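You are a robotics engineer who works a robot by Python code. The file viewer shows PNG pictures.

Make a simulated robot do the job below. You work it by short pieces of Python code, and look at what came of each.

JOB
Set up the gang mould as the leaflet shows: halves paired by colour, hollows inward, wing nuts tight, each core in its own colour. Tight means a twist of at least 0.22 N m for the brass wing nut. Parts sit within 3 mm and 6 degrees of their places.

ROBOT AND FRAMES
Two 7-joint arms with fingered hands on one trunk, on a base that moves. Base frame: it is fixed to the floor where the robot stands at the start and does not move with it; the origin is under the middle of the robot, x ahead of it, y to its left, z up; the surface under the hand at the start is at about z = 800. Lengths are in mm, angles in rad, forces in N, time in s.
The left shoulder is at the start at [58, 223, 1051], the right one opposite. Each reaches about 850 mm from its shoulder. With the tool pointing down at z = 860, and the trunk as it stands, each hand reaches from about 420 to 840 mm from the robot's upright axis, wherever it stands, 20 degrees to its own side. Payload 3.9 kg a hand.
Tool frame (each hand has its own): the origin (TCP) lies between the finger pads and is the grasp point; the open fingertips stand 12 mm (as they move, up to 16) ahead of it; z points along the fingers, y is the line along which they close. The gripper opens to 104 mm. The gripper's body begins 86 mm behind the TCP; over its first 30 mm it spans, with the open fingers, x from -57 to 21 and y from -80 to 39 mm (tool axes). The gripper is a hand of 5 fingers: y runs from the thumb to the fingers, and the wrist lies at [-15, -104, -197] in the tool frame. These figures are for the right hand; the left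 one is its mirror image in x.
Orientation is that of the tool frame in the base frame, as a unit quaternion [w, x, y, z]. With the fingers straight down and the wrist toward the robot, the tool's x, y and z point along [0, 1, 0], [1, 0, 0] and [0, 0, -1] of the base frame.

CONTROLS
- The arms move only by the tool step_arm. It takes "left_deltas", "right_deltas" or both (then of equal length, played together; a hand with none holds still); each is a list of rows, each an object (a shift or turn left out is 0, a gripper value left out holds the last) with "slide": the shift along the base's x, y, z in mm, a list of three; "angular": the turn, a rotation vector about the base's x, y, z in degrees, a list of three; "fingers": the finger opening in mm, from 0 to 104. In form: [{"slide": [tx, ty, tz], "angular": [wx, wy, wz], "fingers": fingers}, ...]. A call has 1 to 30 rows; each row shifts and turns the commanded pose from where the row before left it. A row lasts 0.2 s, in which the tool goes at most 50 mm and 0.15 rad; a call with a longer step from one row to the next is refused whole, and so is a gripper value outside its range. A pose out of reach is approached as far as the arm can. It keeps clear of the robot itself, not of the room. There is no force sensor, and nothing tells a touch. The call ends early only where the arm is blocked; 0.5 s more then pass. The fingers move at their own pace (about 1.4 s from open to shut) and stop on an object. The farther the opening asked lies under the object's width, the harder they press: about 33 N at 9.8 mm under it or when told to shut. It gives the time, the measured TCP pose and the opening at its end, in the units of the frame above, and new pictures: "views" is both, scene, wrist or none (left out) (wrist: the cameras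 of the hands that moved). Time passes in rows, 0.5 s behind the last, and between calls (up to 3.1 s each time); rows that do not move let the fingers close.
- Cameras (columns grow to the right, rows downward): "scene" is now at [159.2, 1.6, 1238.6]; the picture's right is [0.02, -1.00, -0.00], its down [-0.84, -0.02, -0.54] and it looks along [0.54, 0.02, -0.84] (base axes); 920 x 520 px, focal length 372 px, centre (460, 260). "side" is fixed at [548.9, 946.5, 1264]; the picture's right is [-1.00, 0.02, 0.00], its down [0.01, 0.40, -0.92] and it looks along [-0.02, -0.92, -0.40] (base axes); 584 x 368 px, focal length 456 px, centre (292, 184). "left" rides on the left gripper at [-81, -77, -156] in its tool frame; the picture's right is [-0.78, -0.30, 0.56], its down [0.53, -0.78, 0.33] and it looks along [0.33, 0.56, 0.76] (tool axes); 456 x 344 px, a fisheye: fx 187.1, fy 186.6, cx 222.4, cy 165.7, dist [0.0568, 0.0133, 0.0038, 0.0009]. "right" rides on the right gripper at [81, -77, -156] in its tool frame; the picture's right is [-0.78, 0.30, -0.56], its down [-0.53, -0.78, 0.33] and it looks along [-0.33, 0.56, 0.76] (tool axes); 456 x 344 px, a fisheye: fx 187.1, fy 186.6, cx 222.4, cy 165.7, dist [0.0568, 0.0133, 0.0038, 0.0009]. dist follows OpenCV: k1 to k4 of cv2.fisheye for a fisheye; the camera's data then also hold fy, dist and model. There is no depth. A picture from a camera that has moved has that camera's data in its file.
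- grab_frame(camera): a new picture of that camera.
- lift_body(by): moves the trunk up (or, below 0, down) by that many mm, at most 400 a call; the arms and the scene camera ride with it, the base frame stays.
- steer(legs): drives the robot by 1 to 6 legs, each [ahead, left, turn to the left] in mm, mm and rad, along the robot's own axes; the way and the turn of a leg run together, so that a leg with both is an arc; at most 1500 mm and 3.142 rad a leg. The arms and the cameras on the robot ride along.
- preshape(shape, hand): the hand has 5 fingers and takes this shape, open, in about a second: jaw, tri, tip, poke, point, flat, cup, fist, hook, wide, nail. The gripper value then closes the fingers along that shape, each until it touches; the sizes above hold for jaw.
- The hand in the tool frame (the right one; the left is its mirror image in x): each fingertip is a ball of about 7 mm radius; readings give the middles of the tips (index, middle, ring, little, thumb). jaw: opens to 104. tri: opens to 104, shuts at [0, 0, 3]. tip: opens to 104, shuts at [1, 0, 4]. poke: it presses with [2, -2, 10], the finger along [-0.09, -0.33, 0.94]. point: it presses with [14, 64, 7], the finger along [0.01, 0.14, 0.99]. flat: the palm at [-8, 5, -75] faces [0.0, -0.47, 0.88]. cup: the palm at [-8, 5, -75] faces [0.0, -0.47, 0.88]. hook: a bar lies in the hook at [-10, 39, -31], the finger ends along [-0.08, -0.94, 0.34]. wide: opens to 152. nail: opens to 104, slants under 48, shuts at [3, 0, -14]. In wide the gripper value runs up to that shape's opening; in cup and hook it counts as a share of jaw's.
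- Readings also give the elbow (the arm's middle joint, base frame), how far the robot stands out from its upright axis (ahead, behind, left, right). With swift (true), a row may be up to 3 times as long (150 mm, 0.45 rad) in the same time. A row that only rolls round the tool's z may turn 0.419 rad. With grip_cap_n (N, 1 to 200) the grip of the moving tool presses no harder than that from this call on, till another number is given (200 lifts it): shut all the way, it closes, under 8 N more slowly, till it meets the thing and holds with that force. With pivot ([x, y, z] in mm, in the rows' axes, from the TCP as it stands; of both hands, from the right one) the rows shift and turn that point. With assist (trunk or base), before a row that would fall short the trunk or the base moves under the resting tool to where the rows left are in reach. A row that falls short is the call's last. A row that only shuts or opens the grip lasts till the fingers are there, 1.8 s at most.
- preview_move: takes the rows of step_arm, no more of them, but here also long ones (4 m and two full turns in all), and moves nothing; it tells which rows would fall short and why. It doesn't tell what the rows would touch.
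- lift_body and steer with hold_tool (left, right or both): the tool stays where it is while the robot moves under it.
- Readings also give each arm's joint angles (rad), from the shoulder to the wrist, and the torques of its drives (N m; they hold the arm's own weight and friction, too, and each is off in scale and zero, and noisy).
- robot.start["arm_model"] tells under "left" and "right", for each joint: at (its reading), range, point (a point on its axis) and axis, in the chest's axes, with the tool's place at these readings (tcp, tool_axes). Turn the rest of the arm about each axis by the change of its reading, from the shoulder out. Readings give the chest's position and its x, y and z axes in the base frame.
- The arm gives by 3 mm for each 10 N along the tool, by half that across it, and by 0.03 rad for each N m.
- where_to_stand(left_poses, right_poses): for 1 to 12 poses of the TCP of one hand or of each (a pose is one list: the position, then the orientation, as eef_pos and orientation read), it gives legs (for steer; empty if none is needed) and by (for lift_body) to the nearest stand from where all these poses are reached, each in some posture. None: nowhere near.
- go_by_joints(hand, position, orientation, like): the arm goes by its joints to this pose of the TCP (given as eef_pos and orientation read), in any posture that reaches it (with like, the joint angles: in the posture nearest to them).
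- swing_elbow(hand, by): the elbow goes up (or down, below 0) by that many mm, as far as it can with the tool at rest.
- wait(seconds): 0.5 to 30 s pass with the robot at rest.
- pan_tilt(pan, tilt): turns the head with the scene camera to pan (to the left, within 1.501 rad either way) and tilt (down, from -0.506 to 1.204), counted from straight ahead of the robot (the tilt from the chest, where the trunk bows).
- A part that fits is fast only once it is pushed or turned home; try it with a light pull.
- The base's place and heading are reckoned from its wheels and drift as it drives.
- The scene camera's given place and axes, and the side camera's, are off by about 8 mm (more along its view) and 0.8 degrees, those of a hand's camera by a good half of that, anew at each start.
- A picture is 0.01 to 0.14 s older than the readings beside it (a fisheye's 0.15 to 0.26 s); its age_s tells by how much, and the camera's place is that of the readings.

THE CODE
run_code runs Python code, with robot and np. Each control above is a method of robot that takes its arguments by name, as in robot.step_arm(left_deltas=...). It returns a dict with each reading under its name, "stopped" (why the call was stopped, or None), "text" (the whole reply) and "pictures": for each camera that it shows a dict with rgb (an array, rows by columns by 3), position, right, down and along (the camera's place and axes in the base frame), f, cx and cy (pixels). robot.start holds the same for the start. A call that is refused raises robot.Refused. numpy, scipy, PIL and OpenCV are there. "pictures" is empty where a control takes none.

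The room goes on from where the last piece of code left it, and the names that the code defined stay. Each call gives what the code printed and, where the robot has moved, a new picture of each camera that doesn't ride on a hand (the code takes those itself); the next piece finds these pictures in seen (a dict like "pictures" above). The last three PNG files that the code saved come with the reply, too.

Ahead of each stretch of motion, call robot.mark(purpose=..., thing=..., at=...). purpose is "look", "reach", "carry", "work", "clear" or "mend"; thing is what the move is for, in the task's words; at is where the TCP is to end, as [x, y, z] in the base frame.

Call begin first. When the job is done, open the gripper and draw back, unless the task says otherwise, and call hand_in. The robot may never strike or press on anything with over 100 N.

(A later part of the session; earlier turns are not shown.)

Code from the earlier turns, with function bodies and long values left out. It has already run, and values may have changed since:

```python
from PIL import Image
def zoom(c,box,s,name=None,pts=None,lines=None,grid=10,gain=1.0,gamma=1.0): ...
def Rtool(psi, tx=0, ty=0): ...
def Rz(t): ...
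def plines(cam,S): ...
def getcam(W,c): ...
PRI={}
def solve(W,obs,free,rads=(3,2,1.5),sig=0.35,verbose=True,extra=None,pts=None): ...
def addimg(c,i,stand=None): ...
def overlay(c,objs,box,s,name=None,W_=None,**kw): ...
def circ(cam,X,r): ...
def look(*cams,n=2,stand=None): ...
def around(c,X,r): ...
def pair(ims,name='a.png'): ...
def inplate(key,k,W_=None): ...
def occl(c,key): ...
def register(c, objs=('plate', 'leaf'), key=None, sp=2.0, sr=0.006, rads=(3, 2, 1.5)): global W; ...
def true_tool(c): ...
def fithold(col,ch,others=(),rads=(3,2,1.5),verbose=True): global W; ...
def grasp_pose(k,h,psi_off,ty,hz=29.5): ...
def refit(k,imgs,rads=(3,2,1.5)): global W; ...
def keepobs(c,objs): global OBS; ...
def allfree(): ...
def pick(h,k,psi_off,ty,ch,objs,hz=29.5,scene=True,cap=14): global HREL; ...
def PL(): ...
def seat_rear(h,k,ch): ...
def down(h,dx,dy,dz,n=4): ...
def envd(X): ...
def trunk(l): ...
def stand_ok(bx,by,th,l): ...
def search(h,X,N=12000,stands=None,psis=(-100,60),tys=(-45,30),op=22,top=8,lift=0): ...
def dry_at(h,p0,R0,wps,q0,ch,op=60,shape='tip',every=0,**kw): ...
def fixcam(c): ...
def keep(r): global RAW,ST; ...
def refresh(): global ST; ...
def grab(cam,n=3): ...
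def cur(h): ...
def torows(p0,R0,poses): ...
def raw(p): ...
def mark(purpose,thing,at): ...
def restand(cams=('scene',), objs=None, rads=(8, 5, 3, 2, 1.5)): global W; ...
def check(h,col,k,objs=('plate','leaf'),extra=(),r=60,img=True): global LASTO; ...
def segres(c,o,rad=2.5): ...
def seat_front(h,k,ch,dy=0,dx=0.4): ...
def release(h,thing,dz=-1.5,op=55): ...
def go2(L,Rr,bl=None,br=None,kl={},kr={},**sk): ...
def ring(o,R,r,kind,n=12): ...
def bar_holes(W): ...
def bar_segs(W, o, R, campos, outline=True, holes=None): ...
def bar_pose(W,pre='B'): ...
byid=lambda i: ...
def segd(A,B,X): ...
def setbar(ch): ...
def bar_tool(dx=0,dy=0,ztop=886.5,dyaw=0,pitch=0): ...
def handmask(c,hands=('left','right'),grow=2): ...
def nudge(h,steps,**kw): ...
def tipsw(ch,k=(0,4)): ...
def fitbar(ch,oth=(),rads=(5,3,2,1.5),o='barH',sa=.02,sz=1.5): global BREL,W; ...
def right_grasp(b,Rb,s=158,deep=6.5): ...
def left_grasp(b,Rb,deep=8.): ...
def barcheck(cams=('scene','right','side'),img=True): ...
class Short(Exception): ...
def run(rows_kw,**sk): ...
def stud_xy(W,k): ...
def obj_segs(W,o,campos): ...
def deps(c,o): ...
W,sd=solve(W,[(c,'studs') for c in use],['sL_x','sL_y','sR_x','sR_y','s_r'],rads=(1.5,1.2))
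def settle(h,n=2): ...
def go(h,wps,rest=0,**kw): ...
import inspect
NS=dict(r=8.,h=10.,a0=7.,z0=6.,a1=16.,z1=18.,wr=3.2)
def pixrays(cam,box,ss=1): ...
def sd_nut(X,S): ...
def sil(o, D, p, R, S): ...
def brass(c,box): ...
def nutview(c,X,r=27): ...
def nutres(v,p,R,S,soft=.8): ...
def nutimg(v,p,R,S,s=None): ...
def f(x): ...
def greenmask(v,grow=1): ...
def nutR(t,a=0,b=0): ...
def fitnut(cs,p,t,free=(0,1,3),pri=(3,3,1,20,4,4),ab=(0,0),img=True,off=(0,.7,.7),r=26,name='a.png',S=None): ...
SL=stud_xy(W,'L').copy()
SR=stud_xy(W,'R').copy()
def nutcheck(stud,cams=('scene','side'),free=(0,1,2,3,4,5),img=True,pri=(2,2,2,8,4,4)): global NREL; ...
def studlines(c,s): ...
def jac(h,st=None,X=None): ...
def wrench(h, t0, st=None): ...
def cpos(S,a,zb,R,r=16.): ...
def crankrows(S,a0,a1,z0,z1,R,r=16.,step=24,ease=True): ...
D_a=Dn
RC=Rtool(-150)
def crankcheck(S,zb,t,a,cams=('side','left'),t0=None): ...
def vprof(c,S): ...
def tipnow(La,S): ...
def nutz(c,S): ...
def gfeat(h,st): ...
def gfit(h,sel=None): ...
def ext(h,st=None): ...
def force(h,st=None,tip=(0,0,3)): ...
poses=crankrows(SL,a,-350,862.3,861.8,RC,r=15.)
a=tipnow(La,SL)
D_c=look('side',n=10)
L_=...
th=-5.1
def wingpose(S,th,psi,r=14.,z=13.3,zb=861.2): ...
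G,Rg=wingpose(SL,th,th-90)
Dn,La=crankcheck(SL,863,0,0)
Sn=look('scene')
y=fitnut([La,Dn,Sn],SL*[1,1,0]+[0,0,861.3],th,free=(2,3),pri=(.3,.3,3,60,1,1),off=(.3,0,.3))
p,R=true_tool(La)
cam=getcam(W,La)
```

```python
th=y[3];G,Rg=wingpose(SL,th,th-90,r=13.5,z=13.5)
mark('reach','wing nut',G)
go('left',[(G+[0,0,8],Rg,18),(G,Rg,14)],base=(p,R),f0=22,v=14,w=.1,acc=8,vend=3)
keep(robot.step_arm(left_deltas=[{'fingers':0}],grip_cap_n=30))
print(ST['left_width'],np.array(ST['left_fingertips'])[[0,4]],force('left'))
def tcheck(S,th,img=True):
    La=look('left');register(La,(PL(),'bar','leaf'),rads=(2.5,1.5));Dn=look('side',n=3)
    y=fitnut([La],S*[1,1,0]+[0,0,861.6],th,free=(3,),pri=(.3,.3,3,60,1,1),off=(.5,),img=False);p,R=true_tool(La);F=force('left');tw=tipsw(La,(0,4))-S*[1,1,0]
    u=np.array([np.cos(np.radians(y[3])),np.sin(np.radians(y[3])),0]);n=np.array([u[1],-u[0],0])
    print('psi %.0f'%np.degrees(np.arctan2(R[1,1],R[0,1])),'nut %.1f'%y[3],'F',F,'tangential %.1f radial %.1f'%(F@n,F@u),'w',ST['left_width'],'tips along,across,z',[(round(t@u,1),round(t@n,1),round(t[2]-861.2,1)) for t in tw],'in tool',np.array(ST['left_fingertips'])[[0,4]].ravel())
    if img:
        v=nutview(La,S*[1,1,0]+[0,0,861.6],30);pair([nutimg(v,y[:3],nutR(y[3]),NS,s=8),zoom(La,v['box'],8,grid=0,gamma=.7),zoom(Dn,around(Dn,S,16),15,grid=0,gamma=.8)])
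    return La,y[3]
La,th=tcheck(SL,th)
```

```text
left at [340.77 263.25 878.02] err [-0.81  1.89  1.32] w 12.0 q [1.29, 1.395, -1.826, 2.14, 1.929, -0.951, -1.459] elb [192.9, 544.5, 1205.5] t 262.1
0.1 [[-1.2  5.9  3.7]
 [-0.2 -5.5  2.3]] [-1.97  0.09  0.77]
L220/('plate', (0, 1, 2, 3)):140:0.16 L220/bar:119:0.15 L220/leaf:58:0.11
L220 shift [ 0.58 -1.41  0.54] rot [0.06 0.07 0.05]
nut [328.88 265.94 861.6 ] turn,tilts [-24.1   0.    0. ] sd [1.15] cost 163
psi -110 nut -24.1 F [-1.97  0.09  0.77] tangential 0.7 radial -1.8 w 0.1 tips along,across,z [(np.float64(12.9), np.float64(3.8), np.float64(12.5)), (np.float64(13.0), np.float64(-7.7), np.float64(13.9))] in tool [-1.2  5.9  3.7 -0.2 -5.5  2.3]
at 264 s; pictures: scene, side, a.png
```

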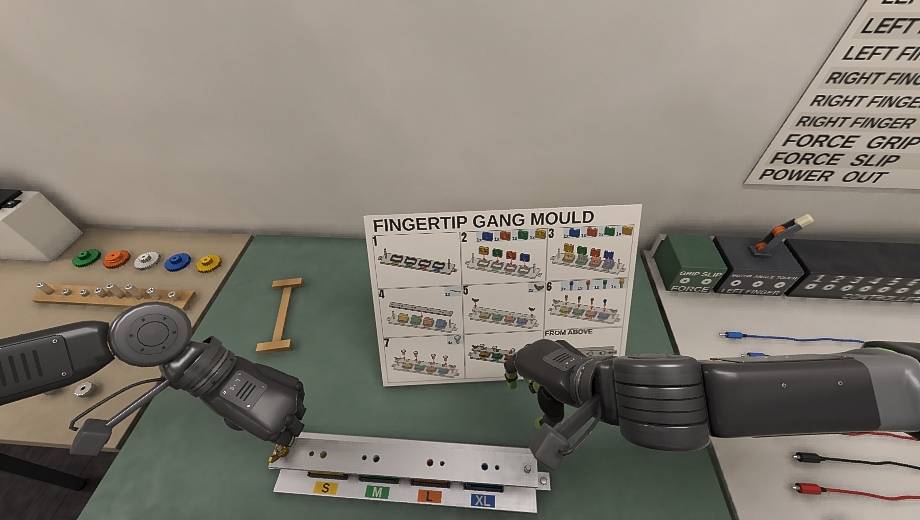

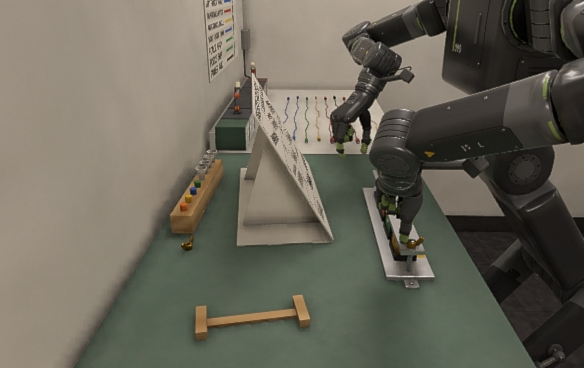

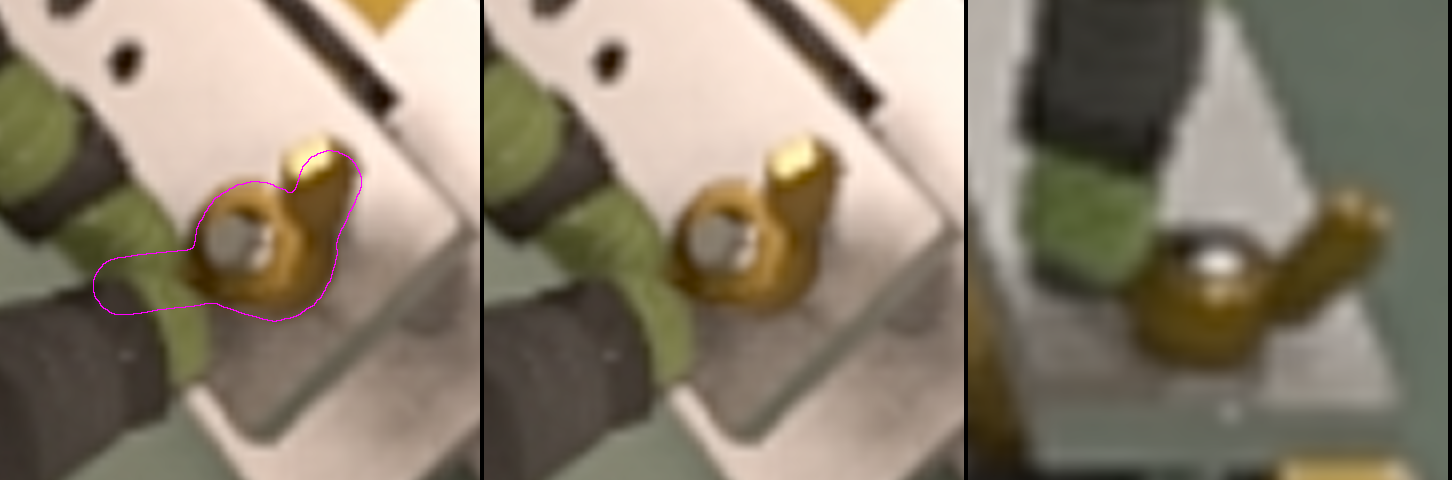

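```python
def freewing(c,S,th,zb=861.6):
    # angle of the nut from its free wing (at th+180) alone
    p=S*[1,1,0]+[0,0,zb];v=nutview(c,p,30);cam=v['cam'];D=v['D'];t=(zb+14-cam['position'][2])/D[...,2];X=cam['position']+D*t[...,None]-p
    u=np.array([np.cos(np.radians(th)),np.sin(np.radians(th)),0]);v['ok']=(X@u<-4)&(np.hypot(X[...,0],X[...,1])<24)&~greenmask(v)
    A=np.arange(th-30,th+30.1,1.);S2=dict(NS,a1=16.,z1=16.,wt=2.9);cs=[(nutres(v,p,nutR(a),S2)**2).sum() for a in A];k=int(np.clip(np.argmin(cs),1,len(A)-2))
    return A[k]+.5*(cs[k-1]-cs[k+1])/(cs[k-1]-2*cs[k]+cs[k+1]),v,S2
def tcheck(S,th,img=True):
    La=look('left');register(La,(PL(),'bar','leaf'),rads=(2.5,1.5));Dn=look('side',n=3)
    t,v,S2=freewing(La,S,th);p,R=true_tool(La);F=force('left');tw=tipsw(La,(0,4))-S*[1,1,0]
    u=np.array([np.cos(np.radians(t)),np.sin(np.radians(t)),0]);n=np.array([u[1],-u[0],0])
    print('psi %.0f'%np.degrees(np.arctan2(R[1,1],R[0,1])),'nut %.1f'%t,'F',F,'tangential %.1f radial %.1f'%(F@n,F@u),'w',ST['left_width'],'tips along,across,z',np.array([(k@u,k@n,k[2]-861.2) for k in tw]).ravel(),'in tool',np.array(ST['left_fingertips'])[[0,4]].ravel())
    if img:pair([nutimg(v,S*[1,1,0]+[0,0,861.6],nutR(t),S2,s=8),zoom(La,v['box'],8,grid=0,gamma=.7),zoom(Dn,around(Dn,S,16),15,grid=0,gamma=.8)])
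    return La,t
th=freewing(La,SL,-15)[0];print(th)
def turn(S,La,deg,step=8,dz=0):
    p,R=true_tool(La);n=int(np.ceil(abs(deg)/step));mark('work','wing nut',S*[1,1,0]+Rz(np.radians(-deg))@(p-S*[1,1,0]))
    run({'left_deltas':[{'slide':[0,0,dz/n],'angular':[0,0,-deg/n]}]*n+[{'slide':[0,0,0.]}]},pivot=[float(a) for a in (S-p)*[1,1,0]])
turn(SL,La,40,dz=-.7)
La,th=tcheck(SL,th-30)
```

```text
-20.74651544021767
L222/('plate', (0, 1, 2, 3)):36:0.24 L222/bar:15:0.34 L222/leaf:13:0.09
L222 shift [1.24 0.03 0.19] rot [ 0.   -0.13 -0.02]
psi -150 nut -64.3 F [ 0.24 -1.21 -0.16] tangential 0.3 radial 1.2 w 0.1 tips along,across,z [12.07  3.97 12.45 12.22 -7.48 13.76] in tool [-1.2  5.9  3.7 -0.2 -5.5  2.3]
at 266 s; pictures: scene, side, a.png
```

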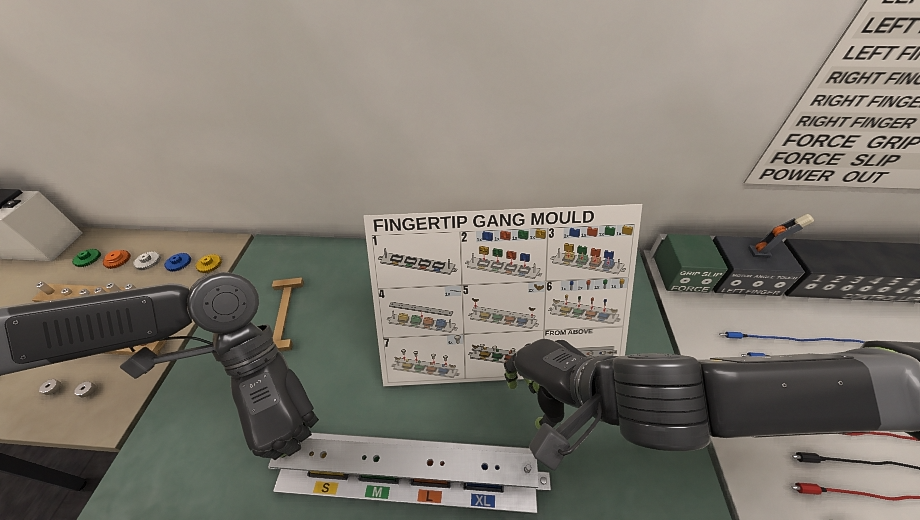

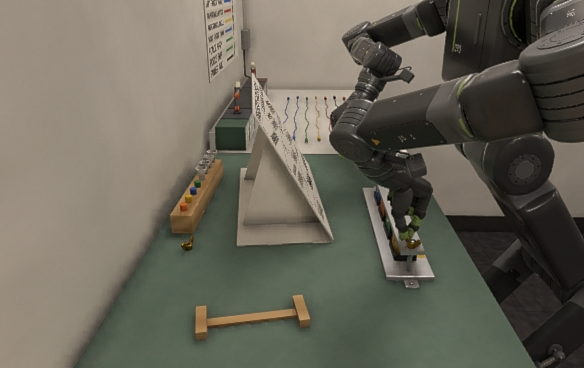

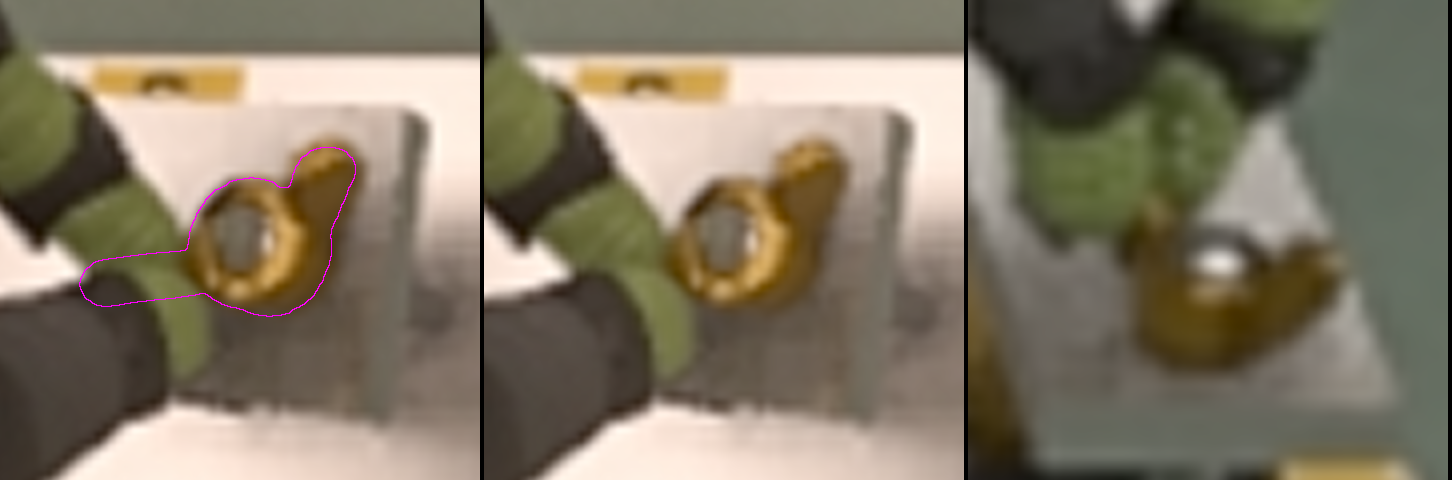

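```python
turn(SL,La,45)
La,th=tcheck(SL,th-35);print(ST['left_joint angles'])
```

```text
L224/('plate', (0, 1, 2, 3)):8:0.43 L224/bar:12:0.24 L224/leaf:0:0.00
L224 shift [ 0.24 -0.8   0.83] rot [-0.11 -0.04  0.03]
psi 165 nut -99.2 F [ 0.97 -2.18 -0.35] tangential -1.3 radial 2.0 w 0.1 tips along,across,z [12.81  6.81 12.45 14.93 -4.44 13.79] in tool [-1.2  5.9  3.7 -0.2 -5.5  2.3]
[1.365, 0.932, -1.885, 2.124, 1.735, -1.607, -2.21]
at 267 s; pictures: scene, side, a.png
```

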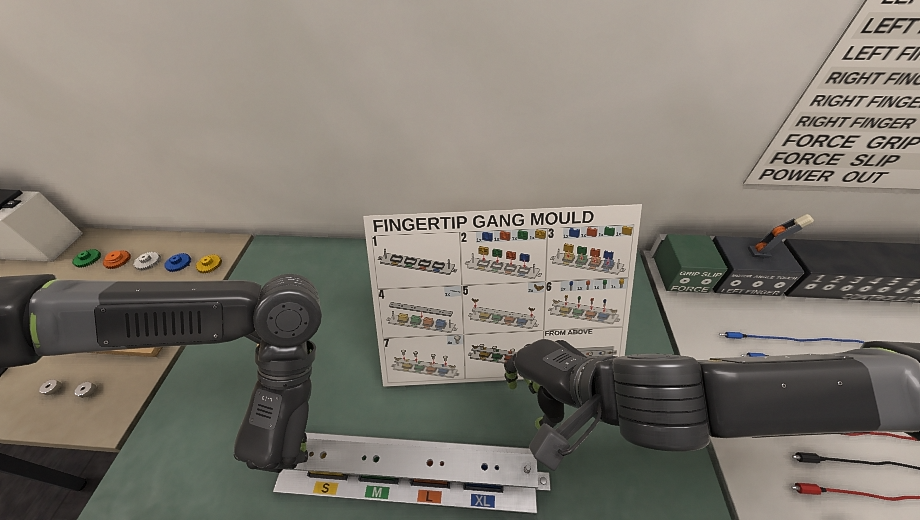

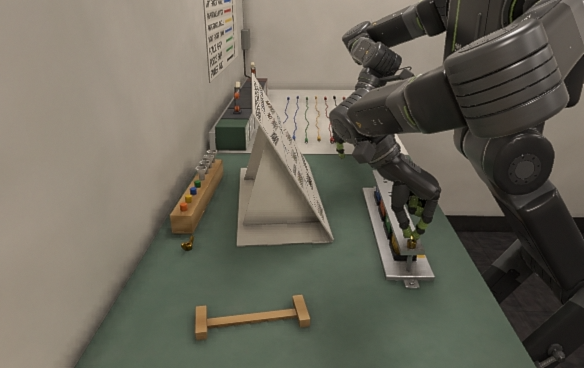

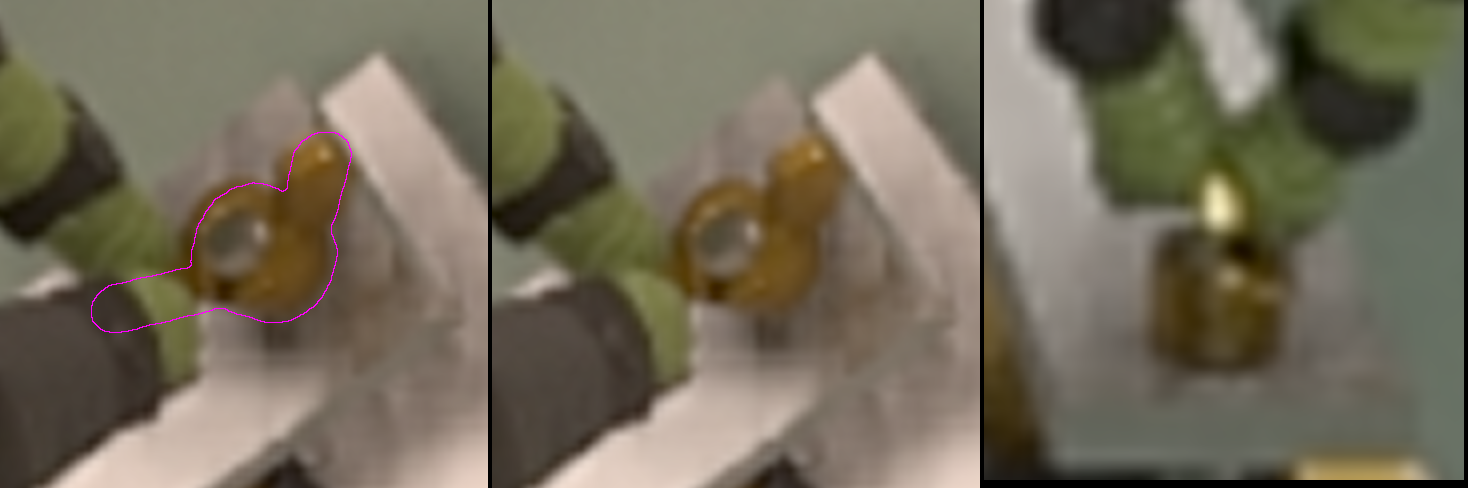

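```python
turn(SL,La,45)
La,th=tcheck(SL,th-40);print(ST['left_joint angles'],ext('left'));nutz(look('side',n=6),SL)
```

```text
L226/('plate', (0, 1, 2, 3)):49:0.34 L226/bar:124:0.13 L226/leaf:2:0.28
L226 shift [-0.28  1.15 -0.47] rot [-0.05  0.12 -0.12]
psi 120 nut -145.7 F [ 0.69 -1.07  1.22] tangential -1.3 radial 0.0 w 0.1 tips along,across,z [12.03  5.93 12.51 13.89 -5.37 13.85] in tool [-1.2  5.9  3.7 -0.2 -5.5  2.3]
[1.4, 0.785, -2.026, 2.311, 1.415, -1.794, -2.566] [ 0.34  0.05  0.69 -0.11 -0.08  0.09 -0.01]
D228 bottom edge 860.99 top 874.77
at 269 s; pictures: scene, side, a.png
```

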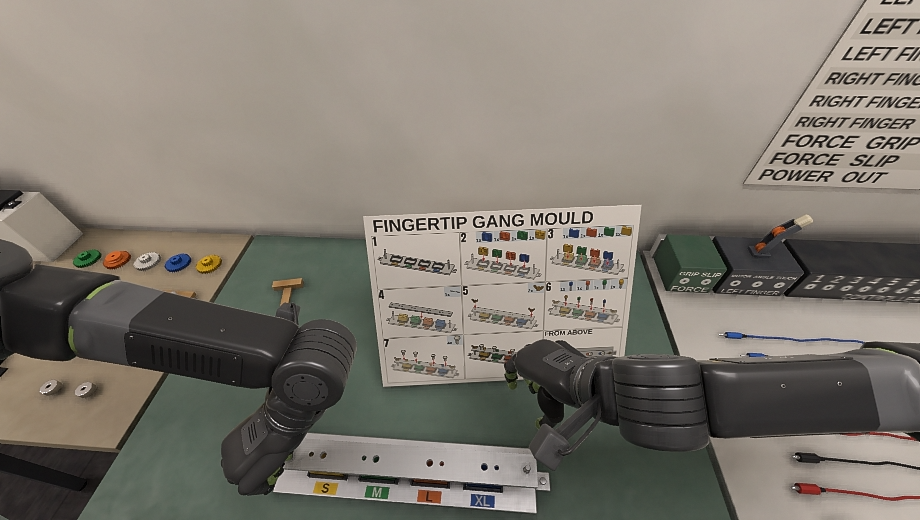

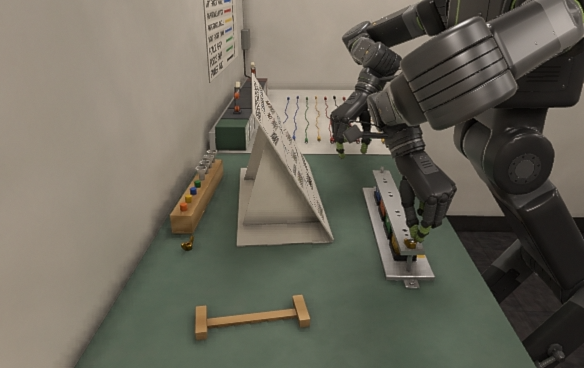

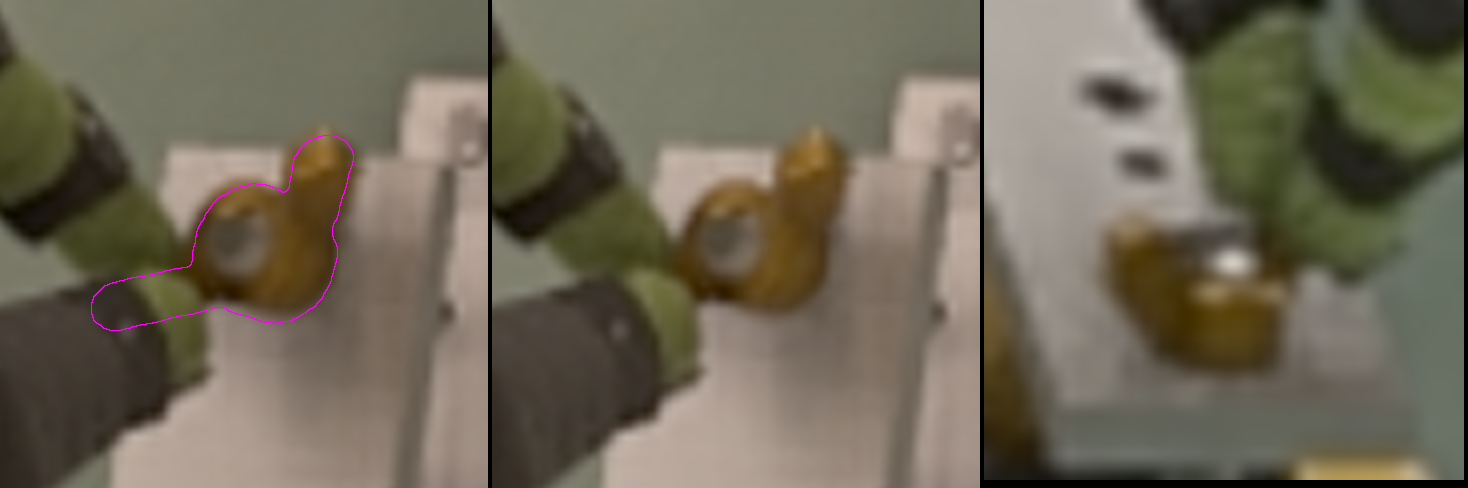

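```python
turn(SL,La,30)
La,th=tcheck(SL,th-25);print(ST['left_joint angles'],ext('left'));nutz(look('side',n=6),SL)
```

```text
L229/('plate', (0, 1, 2, 3)):33:0.31 L229/bar:72:0.36 L229/leaf:3:1.05
L229 shift [ 1.52 -0.41 -0.54] rot [ 0.08 -0.1   0.05]
psi 90 nut -177.1 F [0.48 0.32 1.63] tangential 0.3 radial -0.5 w 0.1 tips along,across,z [11.41  5.7  11.5  13.24 -5.74 12.63] in tool [-1.2  5.9  3.7  0.1 -5.6  2.5]
[1.492, 0.707, -2.255, 2.461, 1.129, -1.806, -2.817] [ 0.61  0.34  0.22 -0.03 -0.06 -0.26 -0.03]
D231 bottom edge 861.06 top 874.70
at 271 s; pictures: scene, side, a.png
```

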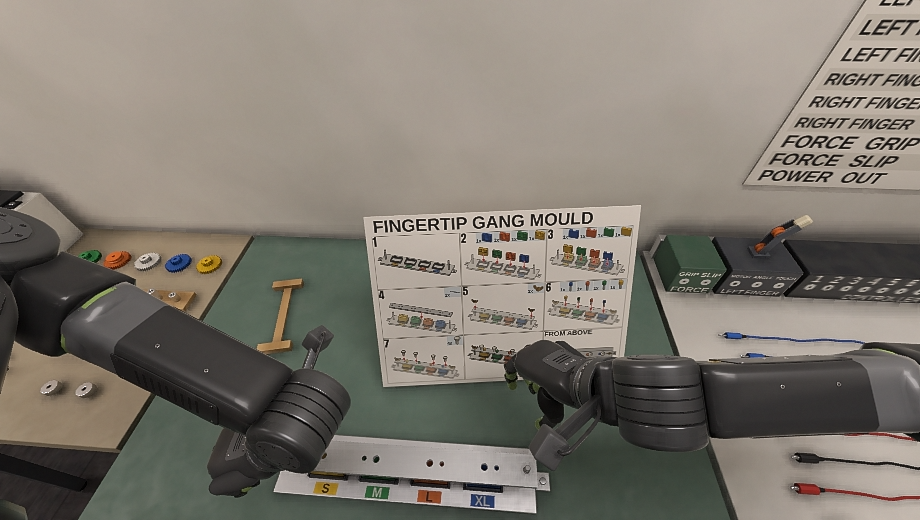

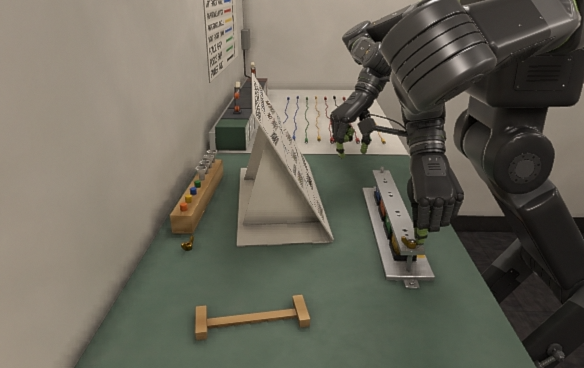

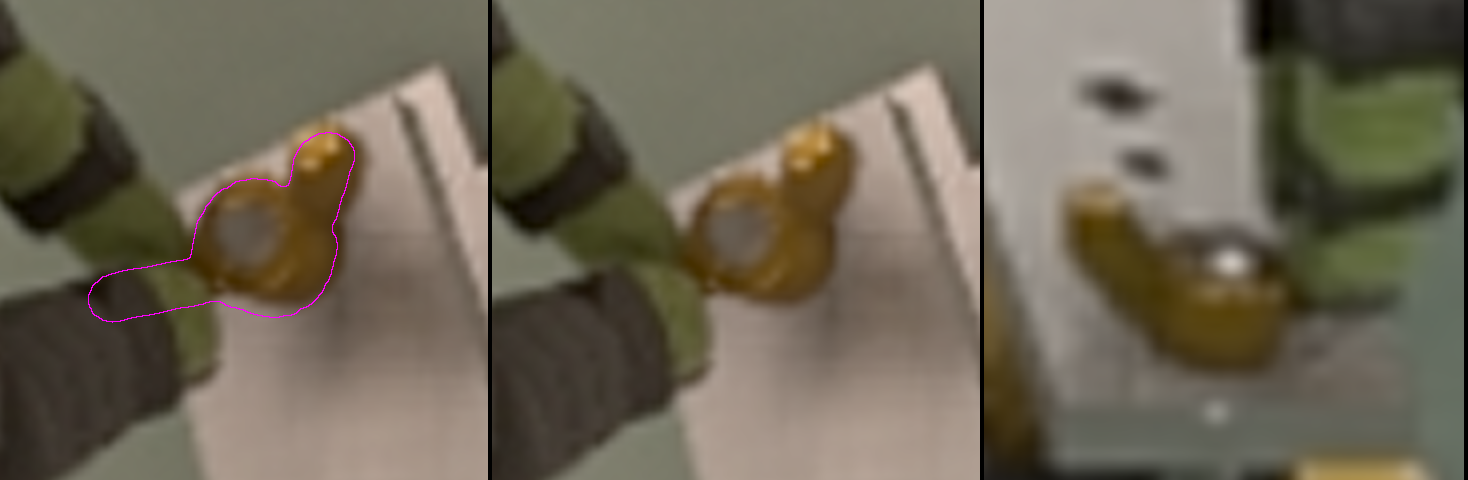

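```python
Ra,Sn,Dn=look('right','scene','side',n=4)
for c in(Ra,Sn):register(c,(PL(),'leaf'),rads=(2.5,1.5))
for k in'xyzt':W['BH_'+k]=W['B_'+k]
W['BH_a']=W['BH_b']=0.;PRI['BH_a']=(0,.01);PRI['BH_z']=(861.3,5)
W,sd=solve(W,[(c,'barH') for c in(Ra,Sn,Dn)],['BH_'+k for k in'xyztab'],rads=(4,3,2,1.5))
b,Rb=bar_pose(W,'BH');print(b,np.degrees([W['BH_t'],W['BH_a'],W['BH_b']]),sd,'ends z',[(b+Rb@[s*172.3,0,0]).round(2) for s in(-1,1)])
pair([overlay(Ra,['bar'],around(Ra,SR,40),7,grid=0,gamma=.8),overlay(Sn,['bar'],around(Sn,SR,20),14,grid=0,gamma=.8),overlay(Dn,['bar'],around(Dn,SR,14),20,grid=0,gamma=.8)])
pair([zoom(D_a,(360,160,440,290),6,grid=0,gamma=.8),zoom(D_c,(360,160,440,290),6,grid=0,gamma=.8),zoom(Dn,(360,160,440,290),6,grid=0,gamma=.8)],'b.png')
```

```text
R232/('plate', (0, 1, 2, 3)):231:0.10 R232/leaf:63:0.06
R232 shift [ 0.46 -0.17  0.88] rot [-0.    0.    0.05]
S233/('plate', (0, 1, 2, 3)):185:0.19 S233/leaf:115:0.15
S233 shift [-0.02 -0.17  0.04] rot [ 0.01 -0.01  0.01]
R232/barH:109:0.12 S233/barH:71:0.14 D234/barH:112:0.12
[319.44  94.07 860.91] [-93.1    0.02  -0.07] {'BH_x': np.float64(0.17600747024096916), 'BH_y': np.float64(0.16038220745801937), 'BH_z': np.float64(0.27352136499296437), 'BH_t': np.float64(0.0017985933954619573), 'BH_a': np.float64(0.009956853678079136), 'BH_b': np.float64(0.002821186437326006)} ends z [array([328.77, 266.12, 860.71]), array([310.11, -77.98, 861.12])]
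at 271 s; pictures: a.png, b.png
```

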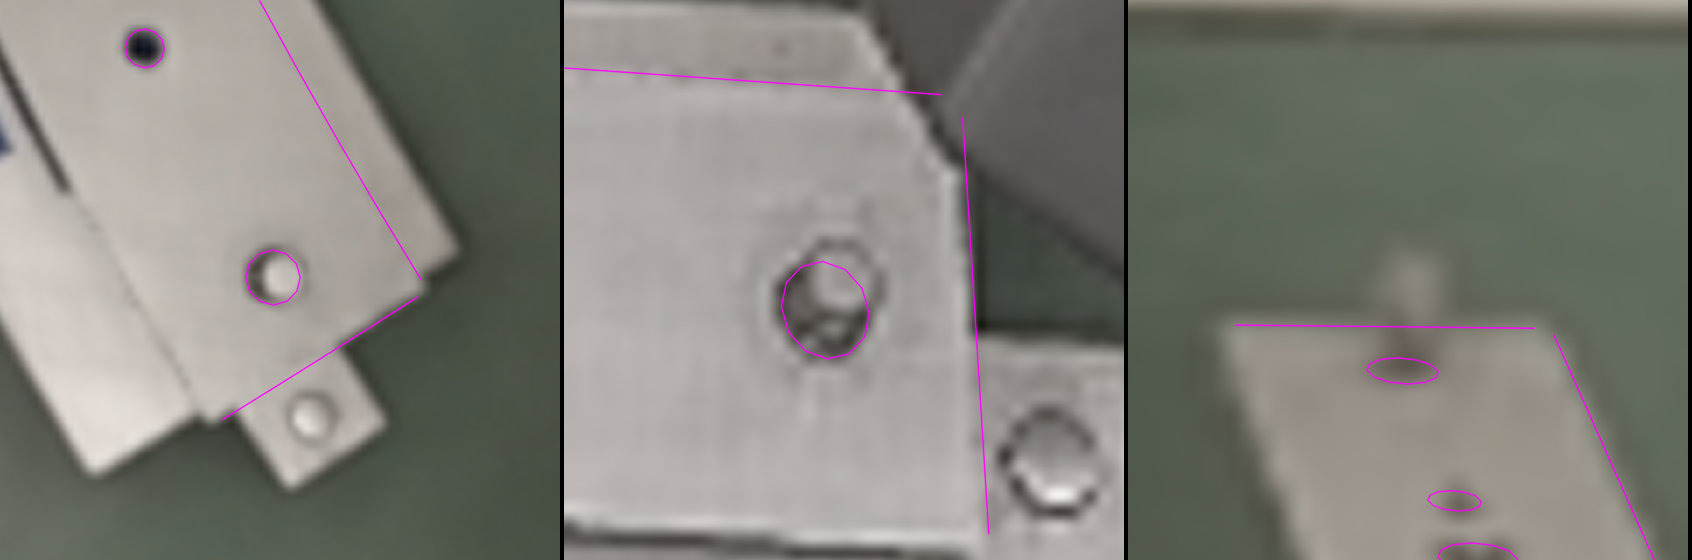

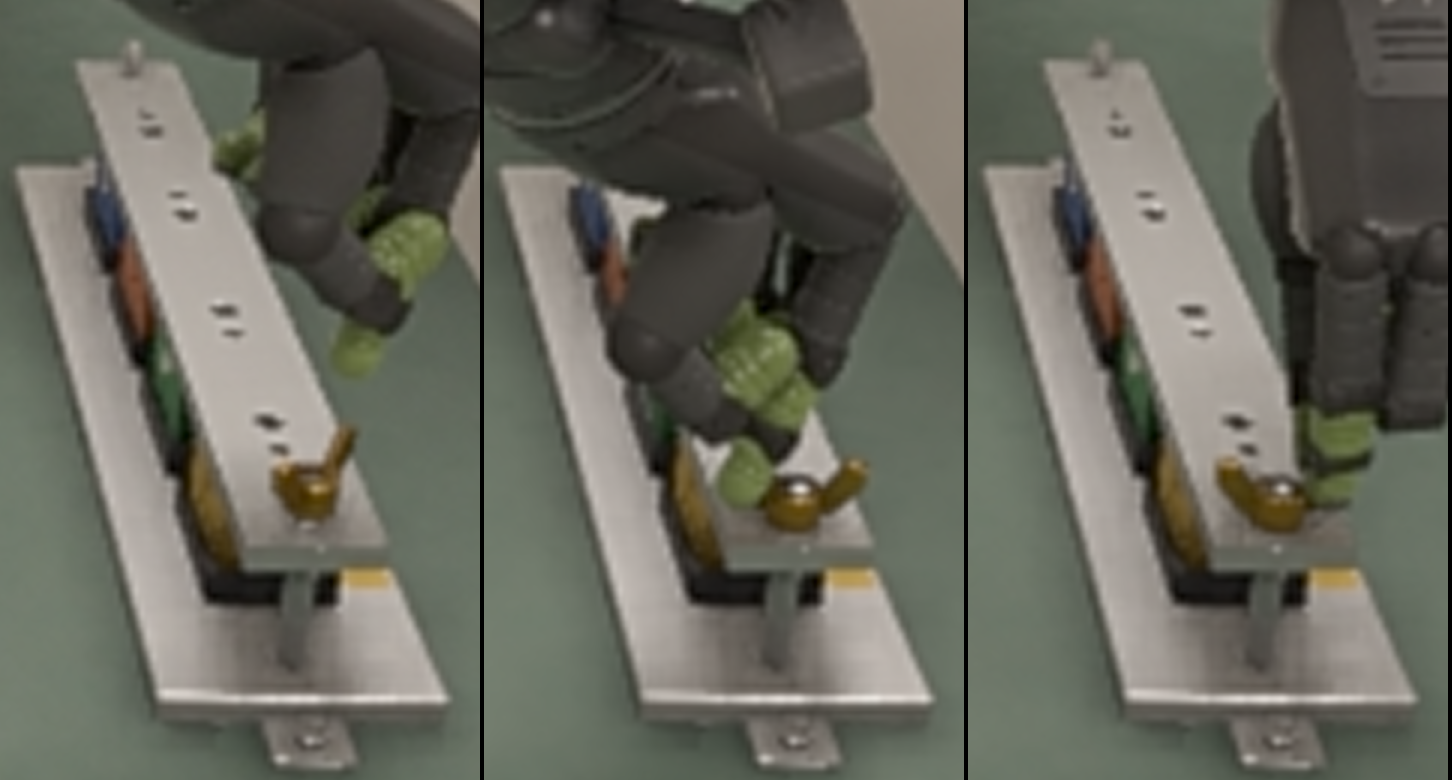

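```python
p,R=true_tool(La);th=th+180
G,Rg=wingpose(SL,th,th-90,r=13.8,z=13.2,zb=861.)
mark('clear','wing nut',p+[0,0,20])
keep(robot.step_arm(left_deltas=[{'fingers':18}]))
mark('reach','wing nut',G)
wp=[(p+[0,0,22],Rtool(-262),18),(SL+[0,0,26],Rtool(-180),18),(G+[0,0,20],Rtool(th-93),18),(G+[0,0,10],Rg,16)]
go('left',wp,base=(p,R),f0=18,v=40,w=.145,blend=12,rest=1)
La=look('left');register(La,(PL(),'bar','leaf'),rads=(2.5,1.5));y=fitnut([La],SL*[1,1,0]+[0,0,861.3],th,free=(3,),off=(.5,));th=y[3]
p,R=true_tool(La);G,Rg=wingpose(SL,th,th-90,r=13.8,z=13.2,zb=861.);print(G-p)
go('left',[(G,Rg,12)],base=(p,R),f0=16,v=6,acc=5,vend=2)
keep(robot.step_arm(left_deltas=[{'fingers':0}],grip_cap_n=30))
La,th=tcheck(SL,th)
```

```text
left at [340.   267.36 886.65] err [-2.66  0.72  0.45] w 15.1 q [1.33, 1.538, -1.899, 2.239, 1.826, -0.735, -1.133] elb [146.3, 550.2, 1221.9] t 277.7
L235/('plate', (0, 1, 2, 3)):140:0.18 L235/bar:209:0.10 L235/leaf:78:0.11
L235 shift [ 0.83 -0.35  0.75] rot [0.16 0.09 0.15]
nut [328.88 265.94 861.3 ] turn,tilts [0.62 0.   0.  ] sd [1.21] cost 140
[  1.93  -1.57 -10.88]
left at [343.19 266.49 876.49] err [0.51 0.4  0.29] w 10.2 q [1.312, 1.499, -1.906, 2.208, 1.834, -0.723, -1.171] elb [159.1, 547.2, 1214.8] t 279.5
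L236/('plate', (0, 1, 2, 3)):141:0.16 L236/bar:207:0.11 L236/leaf:81:0.10
L236 shift [ 0.88 -0.8   0.71] rot [0.19 0.04 0.12]
psi -89 nut -2.1 F [-0.31  0.47 -0.79] tangential -0.5 radial -0.3 w 0.4 tips along,across,z [12.95  4.72 11.19 14.41 -7.67 12.79] in tool [-2.3  4.   4.3 -0.2 -8.3  2.7]
at 281 s; pictures: scene, side, a.png
```

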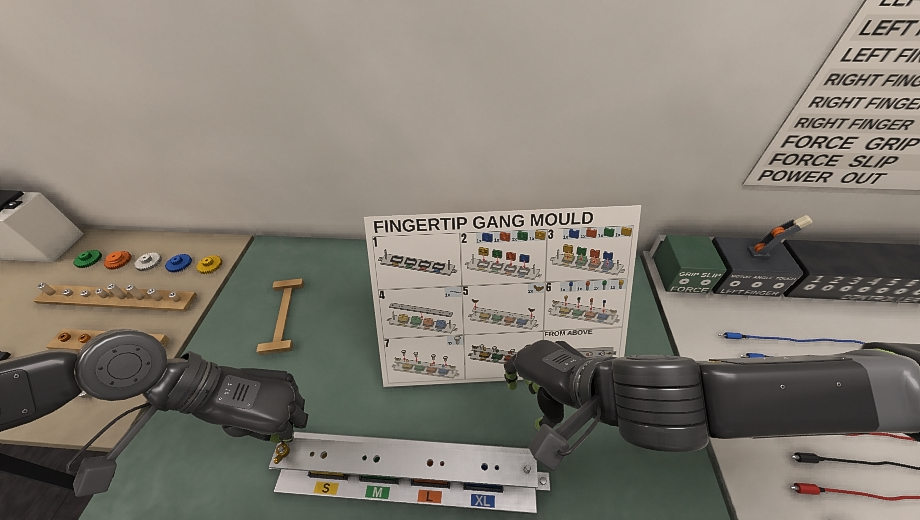

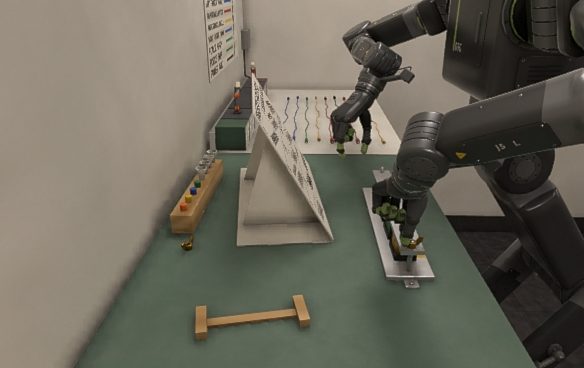

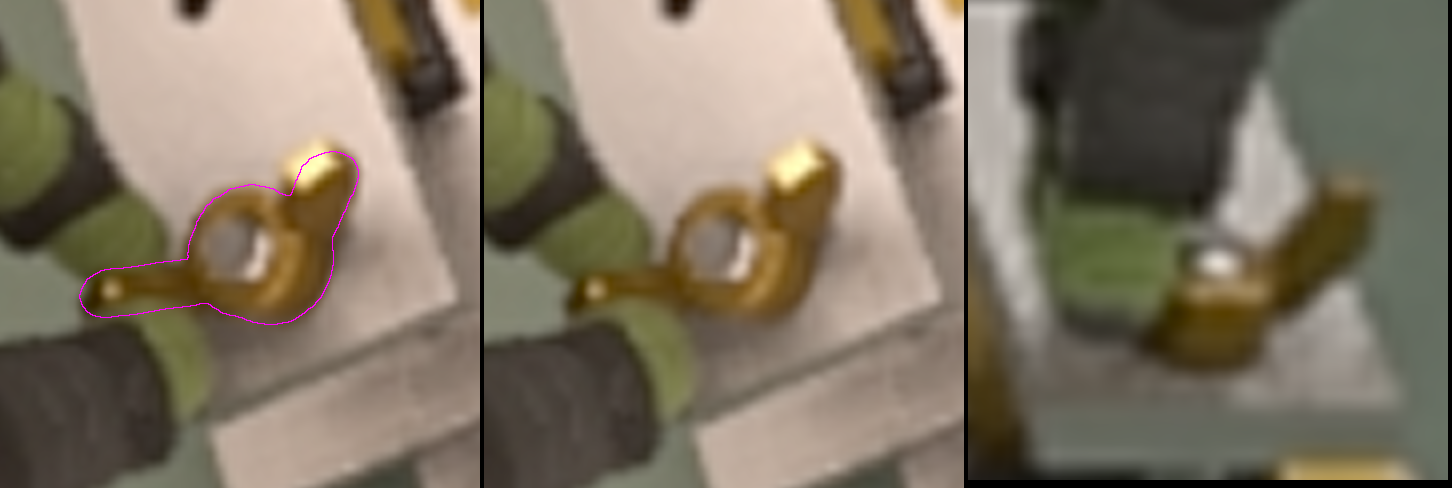

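```python
turn(SL,La,45)
La,th=tcheck(SL,th-35);print(ST['left_joint angles'],ext('left'));nutz(look('side',n=6),SL)
```

```text
L238/('plate', (0, 1, 2, 3)):63:0.20 L238/bar:24:0.22 L238/leaf:6:0.11
L238 shift [-0.26 -0.67  0.26] rot [ 0.06 -0.02  0.19]
psi -134 nut -45.1 F [ 0.04 -0.45 -0.28] tangential 0.3 radial 0.3 w 0.4 tips along,across,z [12.99  4.05 10.27 14.06 -8.47 12.06] in tool [-2.3  4.   4.3 -1.  -8.5  2.5]
[1.395, 1.23, -1.922, 2.08, 1.95, -1.141, -1.717] [-0.72 -0.69  0.3  -0.08  0.03  0.02 -0.1 ]
D240 bottom edge 860.91 top 874.62
at 282 s; pictures: scene, side, a.png
```

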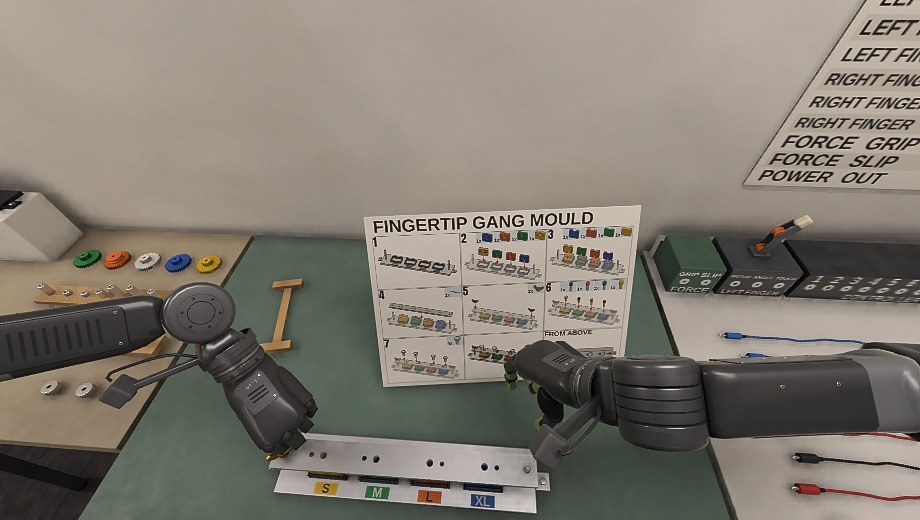

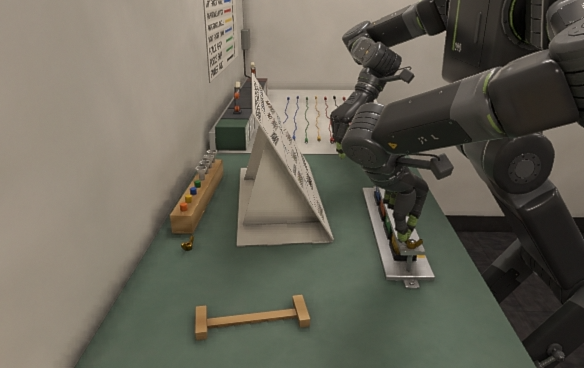

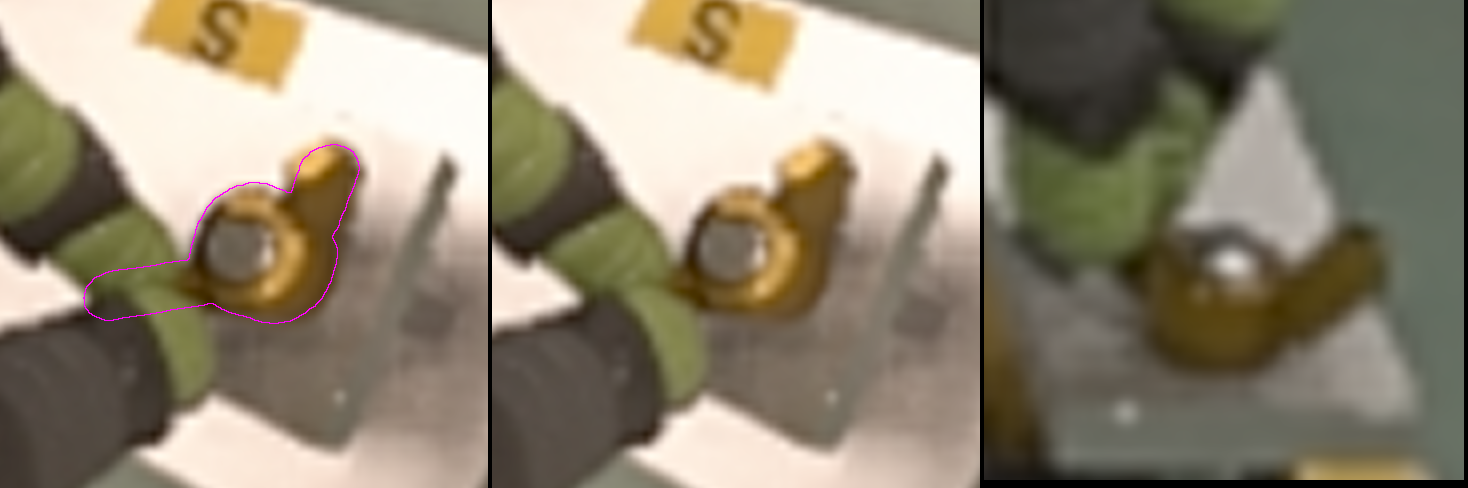

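```python
for i in range(2):
    turn(SL,La,48)
    La,th=tcheck(SL,th-40);print(ST['left_joint angles'],ext('left'));nutz(look('side',n=6),SL)
    if np.linalg.norm(force('left'))>3.5:break
```

```text
L241/('plate', (0, 1, 2, 3)):10:0.61 L241/bar:11:0.21 L241/leaf:0:0.00
L241 shift [ 0.1  -0.49  0.48] rot [-0.06  0.01  0.05]
psi 178 nut -92.1 F [-1.04 -1.62 -1.69] tangential 1.0 radial 1.7 w 0.4 tips along,across,z [13.96  2.18 10.83 15.12 -8.62 13.01] in tool [-2.1  2.3  4.7 -1.  -8.5  2.5]
[1.475, 0.962, -2.005, 2.105, 1.827, -1.461, -2.117] [-1.04 -0.8  -0.13  0.75  0.13  0.27 -0.21]
D243 bottom edge 860.96 top 874.50
L244/('plate', (0, 1, 2, 3)):49:0.24 L244/bar:131:0.16 L244/leaf:0:0.00
L244 shift [ 0.08 -0.44 -0.49] rot [0.36 0.01 0.68]
psi 130 nut -134.7 F [-2.46 -1.03 -0.16] tangential 1.0 radial 2.5 w 0.4 tips along,across,z [13.78  4.    9.45 14.78 -7.67 12.99] in tool [-2.1  2.3  4.7 -2.2 -9.4  1.1]
[1.503, 0.777, -2.114, 2.281, 1.531, -1.67, -2.477] [-0.77 -0.15 -0.47  1.09  0.48  0.24 -0.16]
D246 bottom edge 860.73 top 874.61
at 285 s; pictures: scene, side, a.png
```

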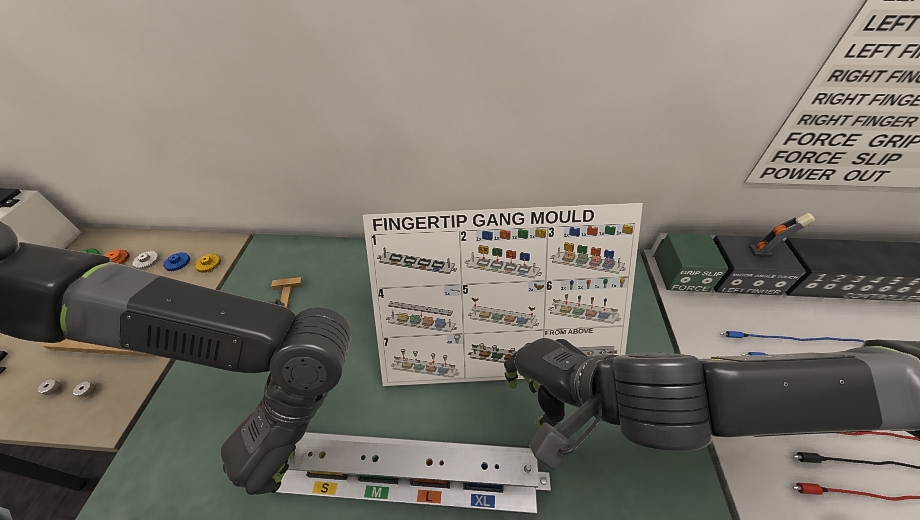

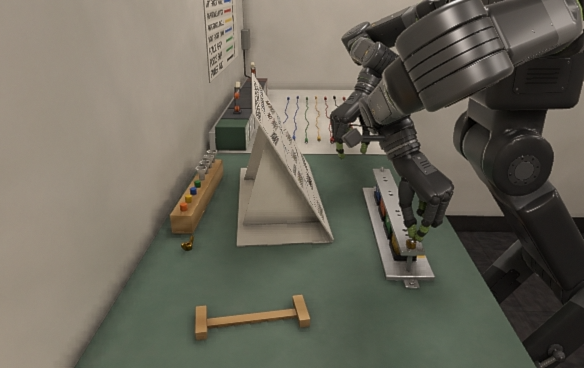

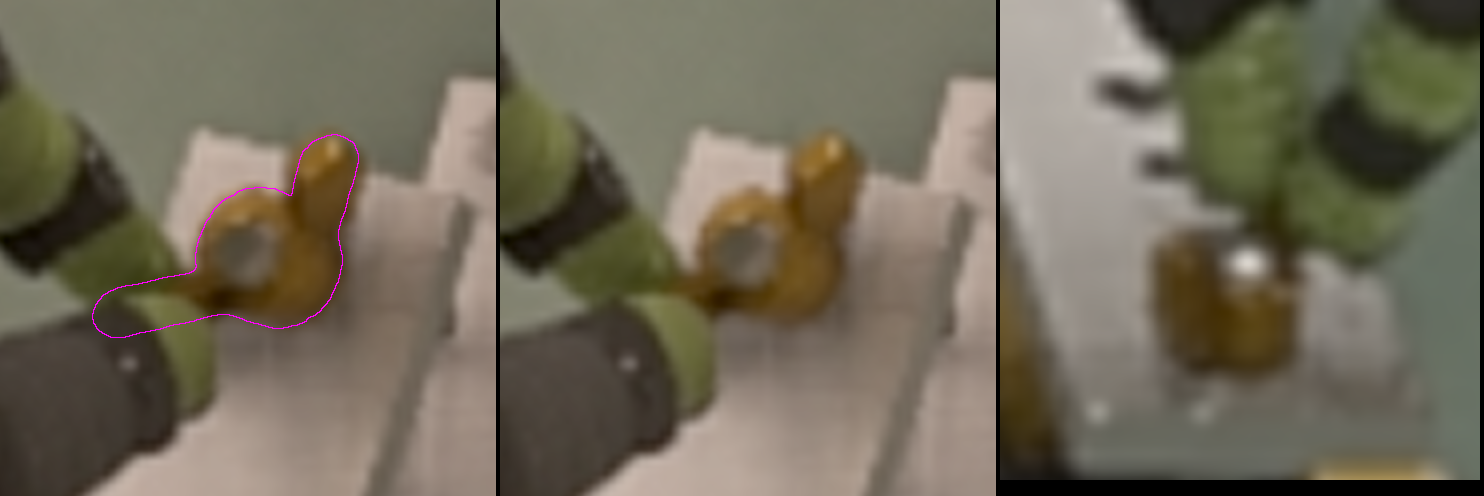

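```python
def bartilt(cams=('right','scene','side'),img=True):
    global W
    cs=[look(c,n=4) for c in cams]
    for c in cs:
        if c['name']!='side':register(c,(PL(),'leaf'),rads=(2.5,1.5))
    PRI['BH_a']=(0,.01);PRI['BH_z']=(861.3,5)
    W,sd=solve(W,[(c,'barH') for c in cs],['BH_'+k for k in'xyztab'],rads=(4,3,2,1.5))
    b,Rb=bar_pose(W,'BH');print(b,np.degrees([W['BH_t'],W['BH_a'],W['BH_b']]),'ends',[(b+Rb@[s*172.3,0,0]).round(2) for s in(-1,1)])
    if img:pair([overlay(c,['bar'],around(c,SR,r),280/r,grid=0,gamma=.8) for c,r in zip(cs,(40,20,14))])
    return cs
D_d=Dn;Ra,Sn,Dn=bartilt()
pair([zoom(D_a,(360,160,440,290),6,grid=0,gamma=.8),zoom(D_d,(360,160,440,290),6,grid=0,gamma=.8),zoom(Dn,(360,160,440,290),6,grid=0,gamma=.8)],'b.png')
```

```text
R247/('plate', (0, 1, 2, 3)):230:0.10 R247/leaf:62:0.07
R247 shift [0.01 1.5  0.07] rot [0.05 0.08 0.06]
S248/('plate', (0, 1, 2, 3)):189:0.17 S248/leaf:115:0.16
S248 shift [ 0.03 -0.12 -0.07] rot [ 0.01  0.   -0.  ]
R247/barH:106:0.10 S248/barH:96:0.17 D249/barH:110:0.13
[319.43  94.19 862.73] [-93.02   0.03  -0.84] ends [array([328.5 , 266.23, 860.2 ]), array([310.37, -77.86, 865.26])]
at 285 s; pictures: a.png, b.png
```

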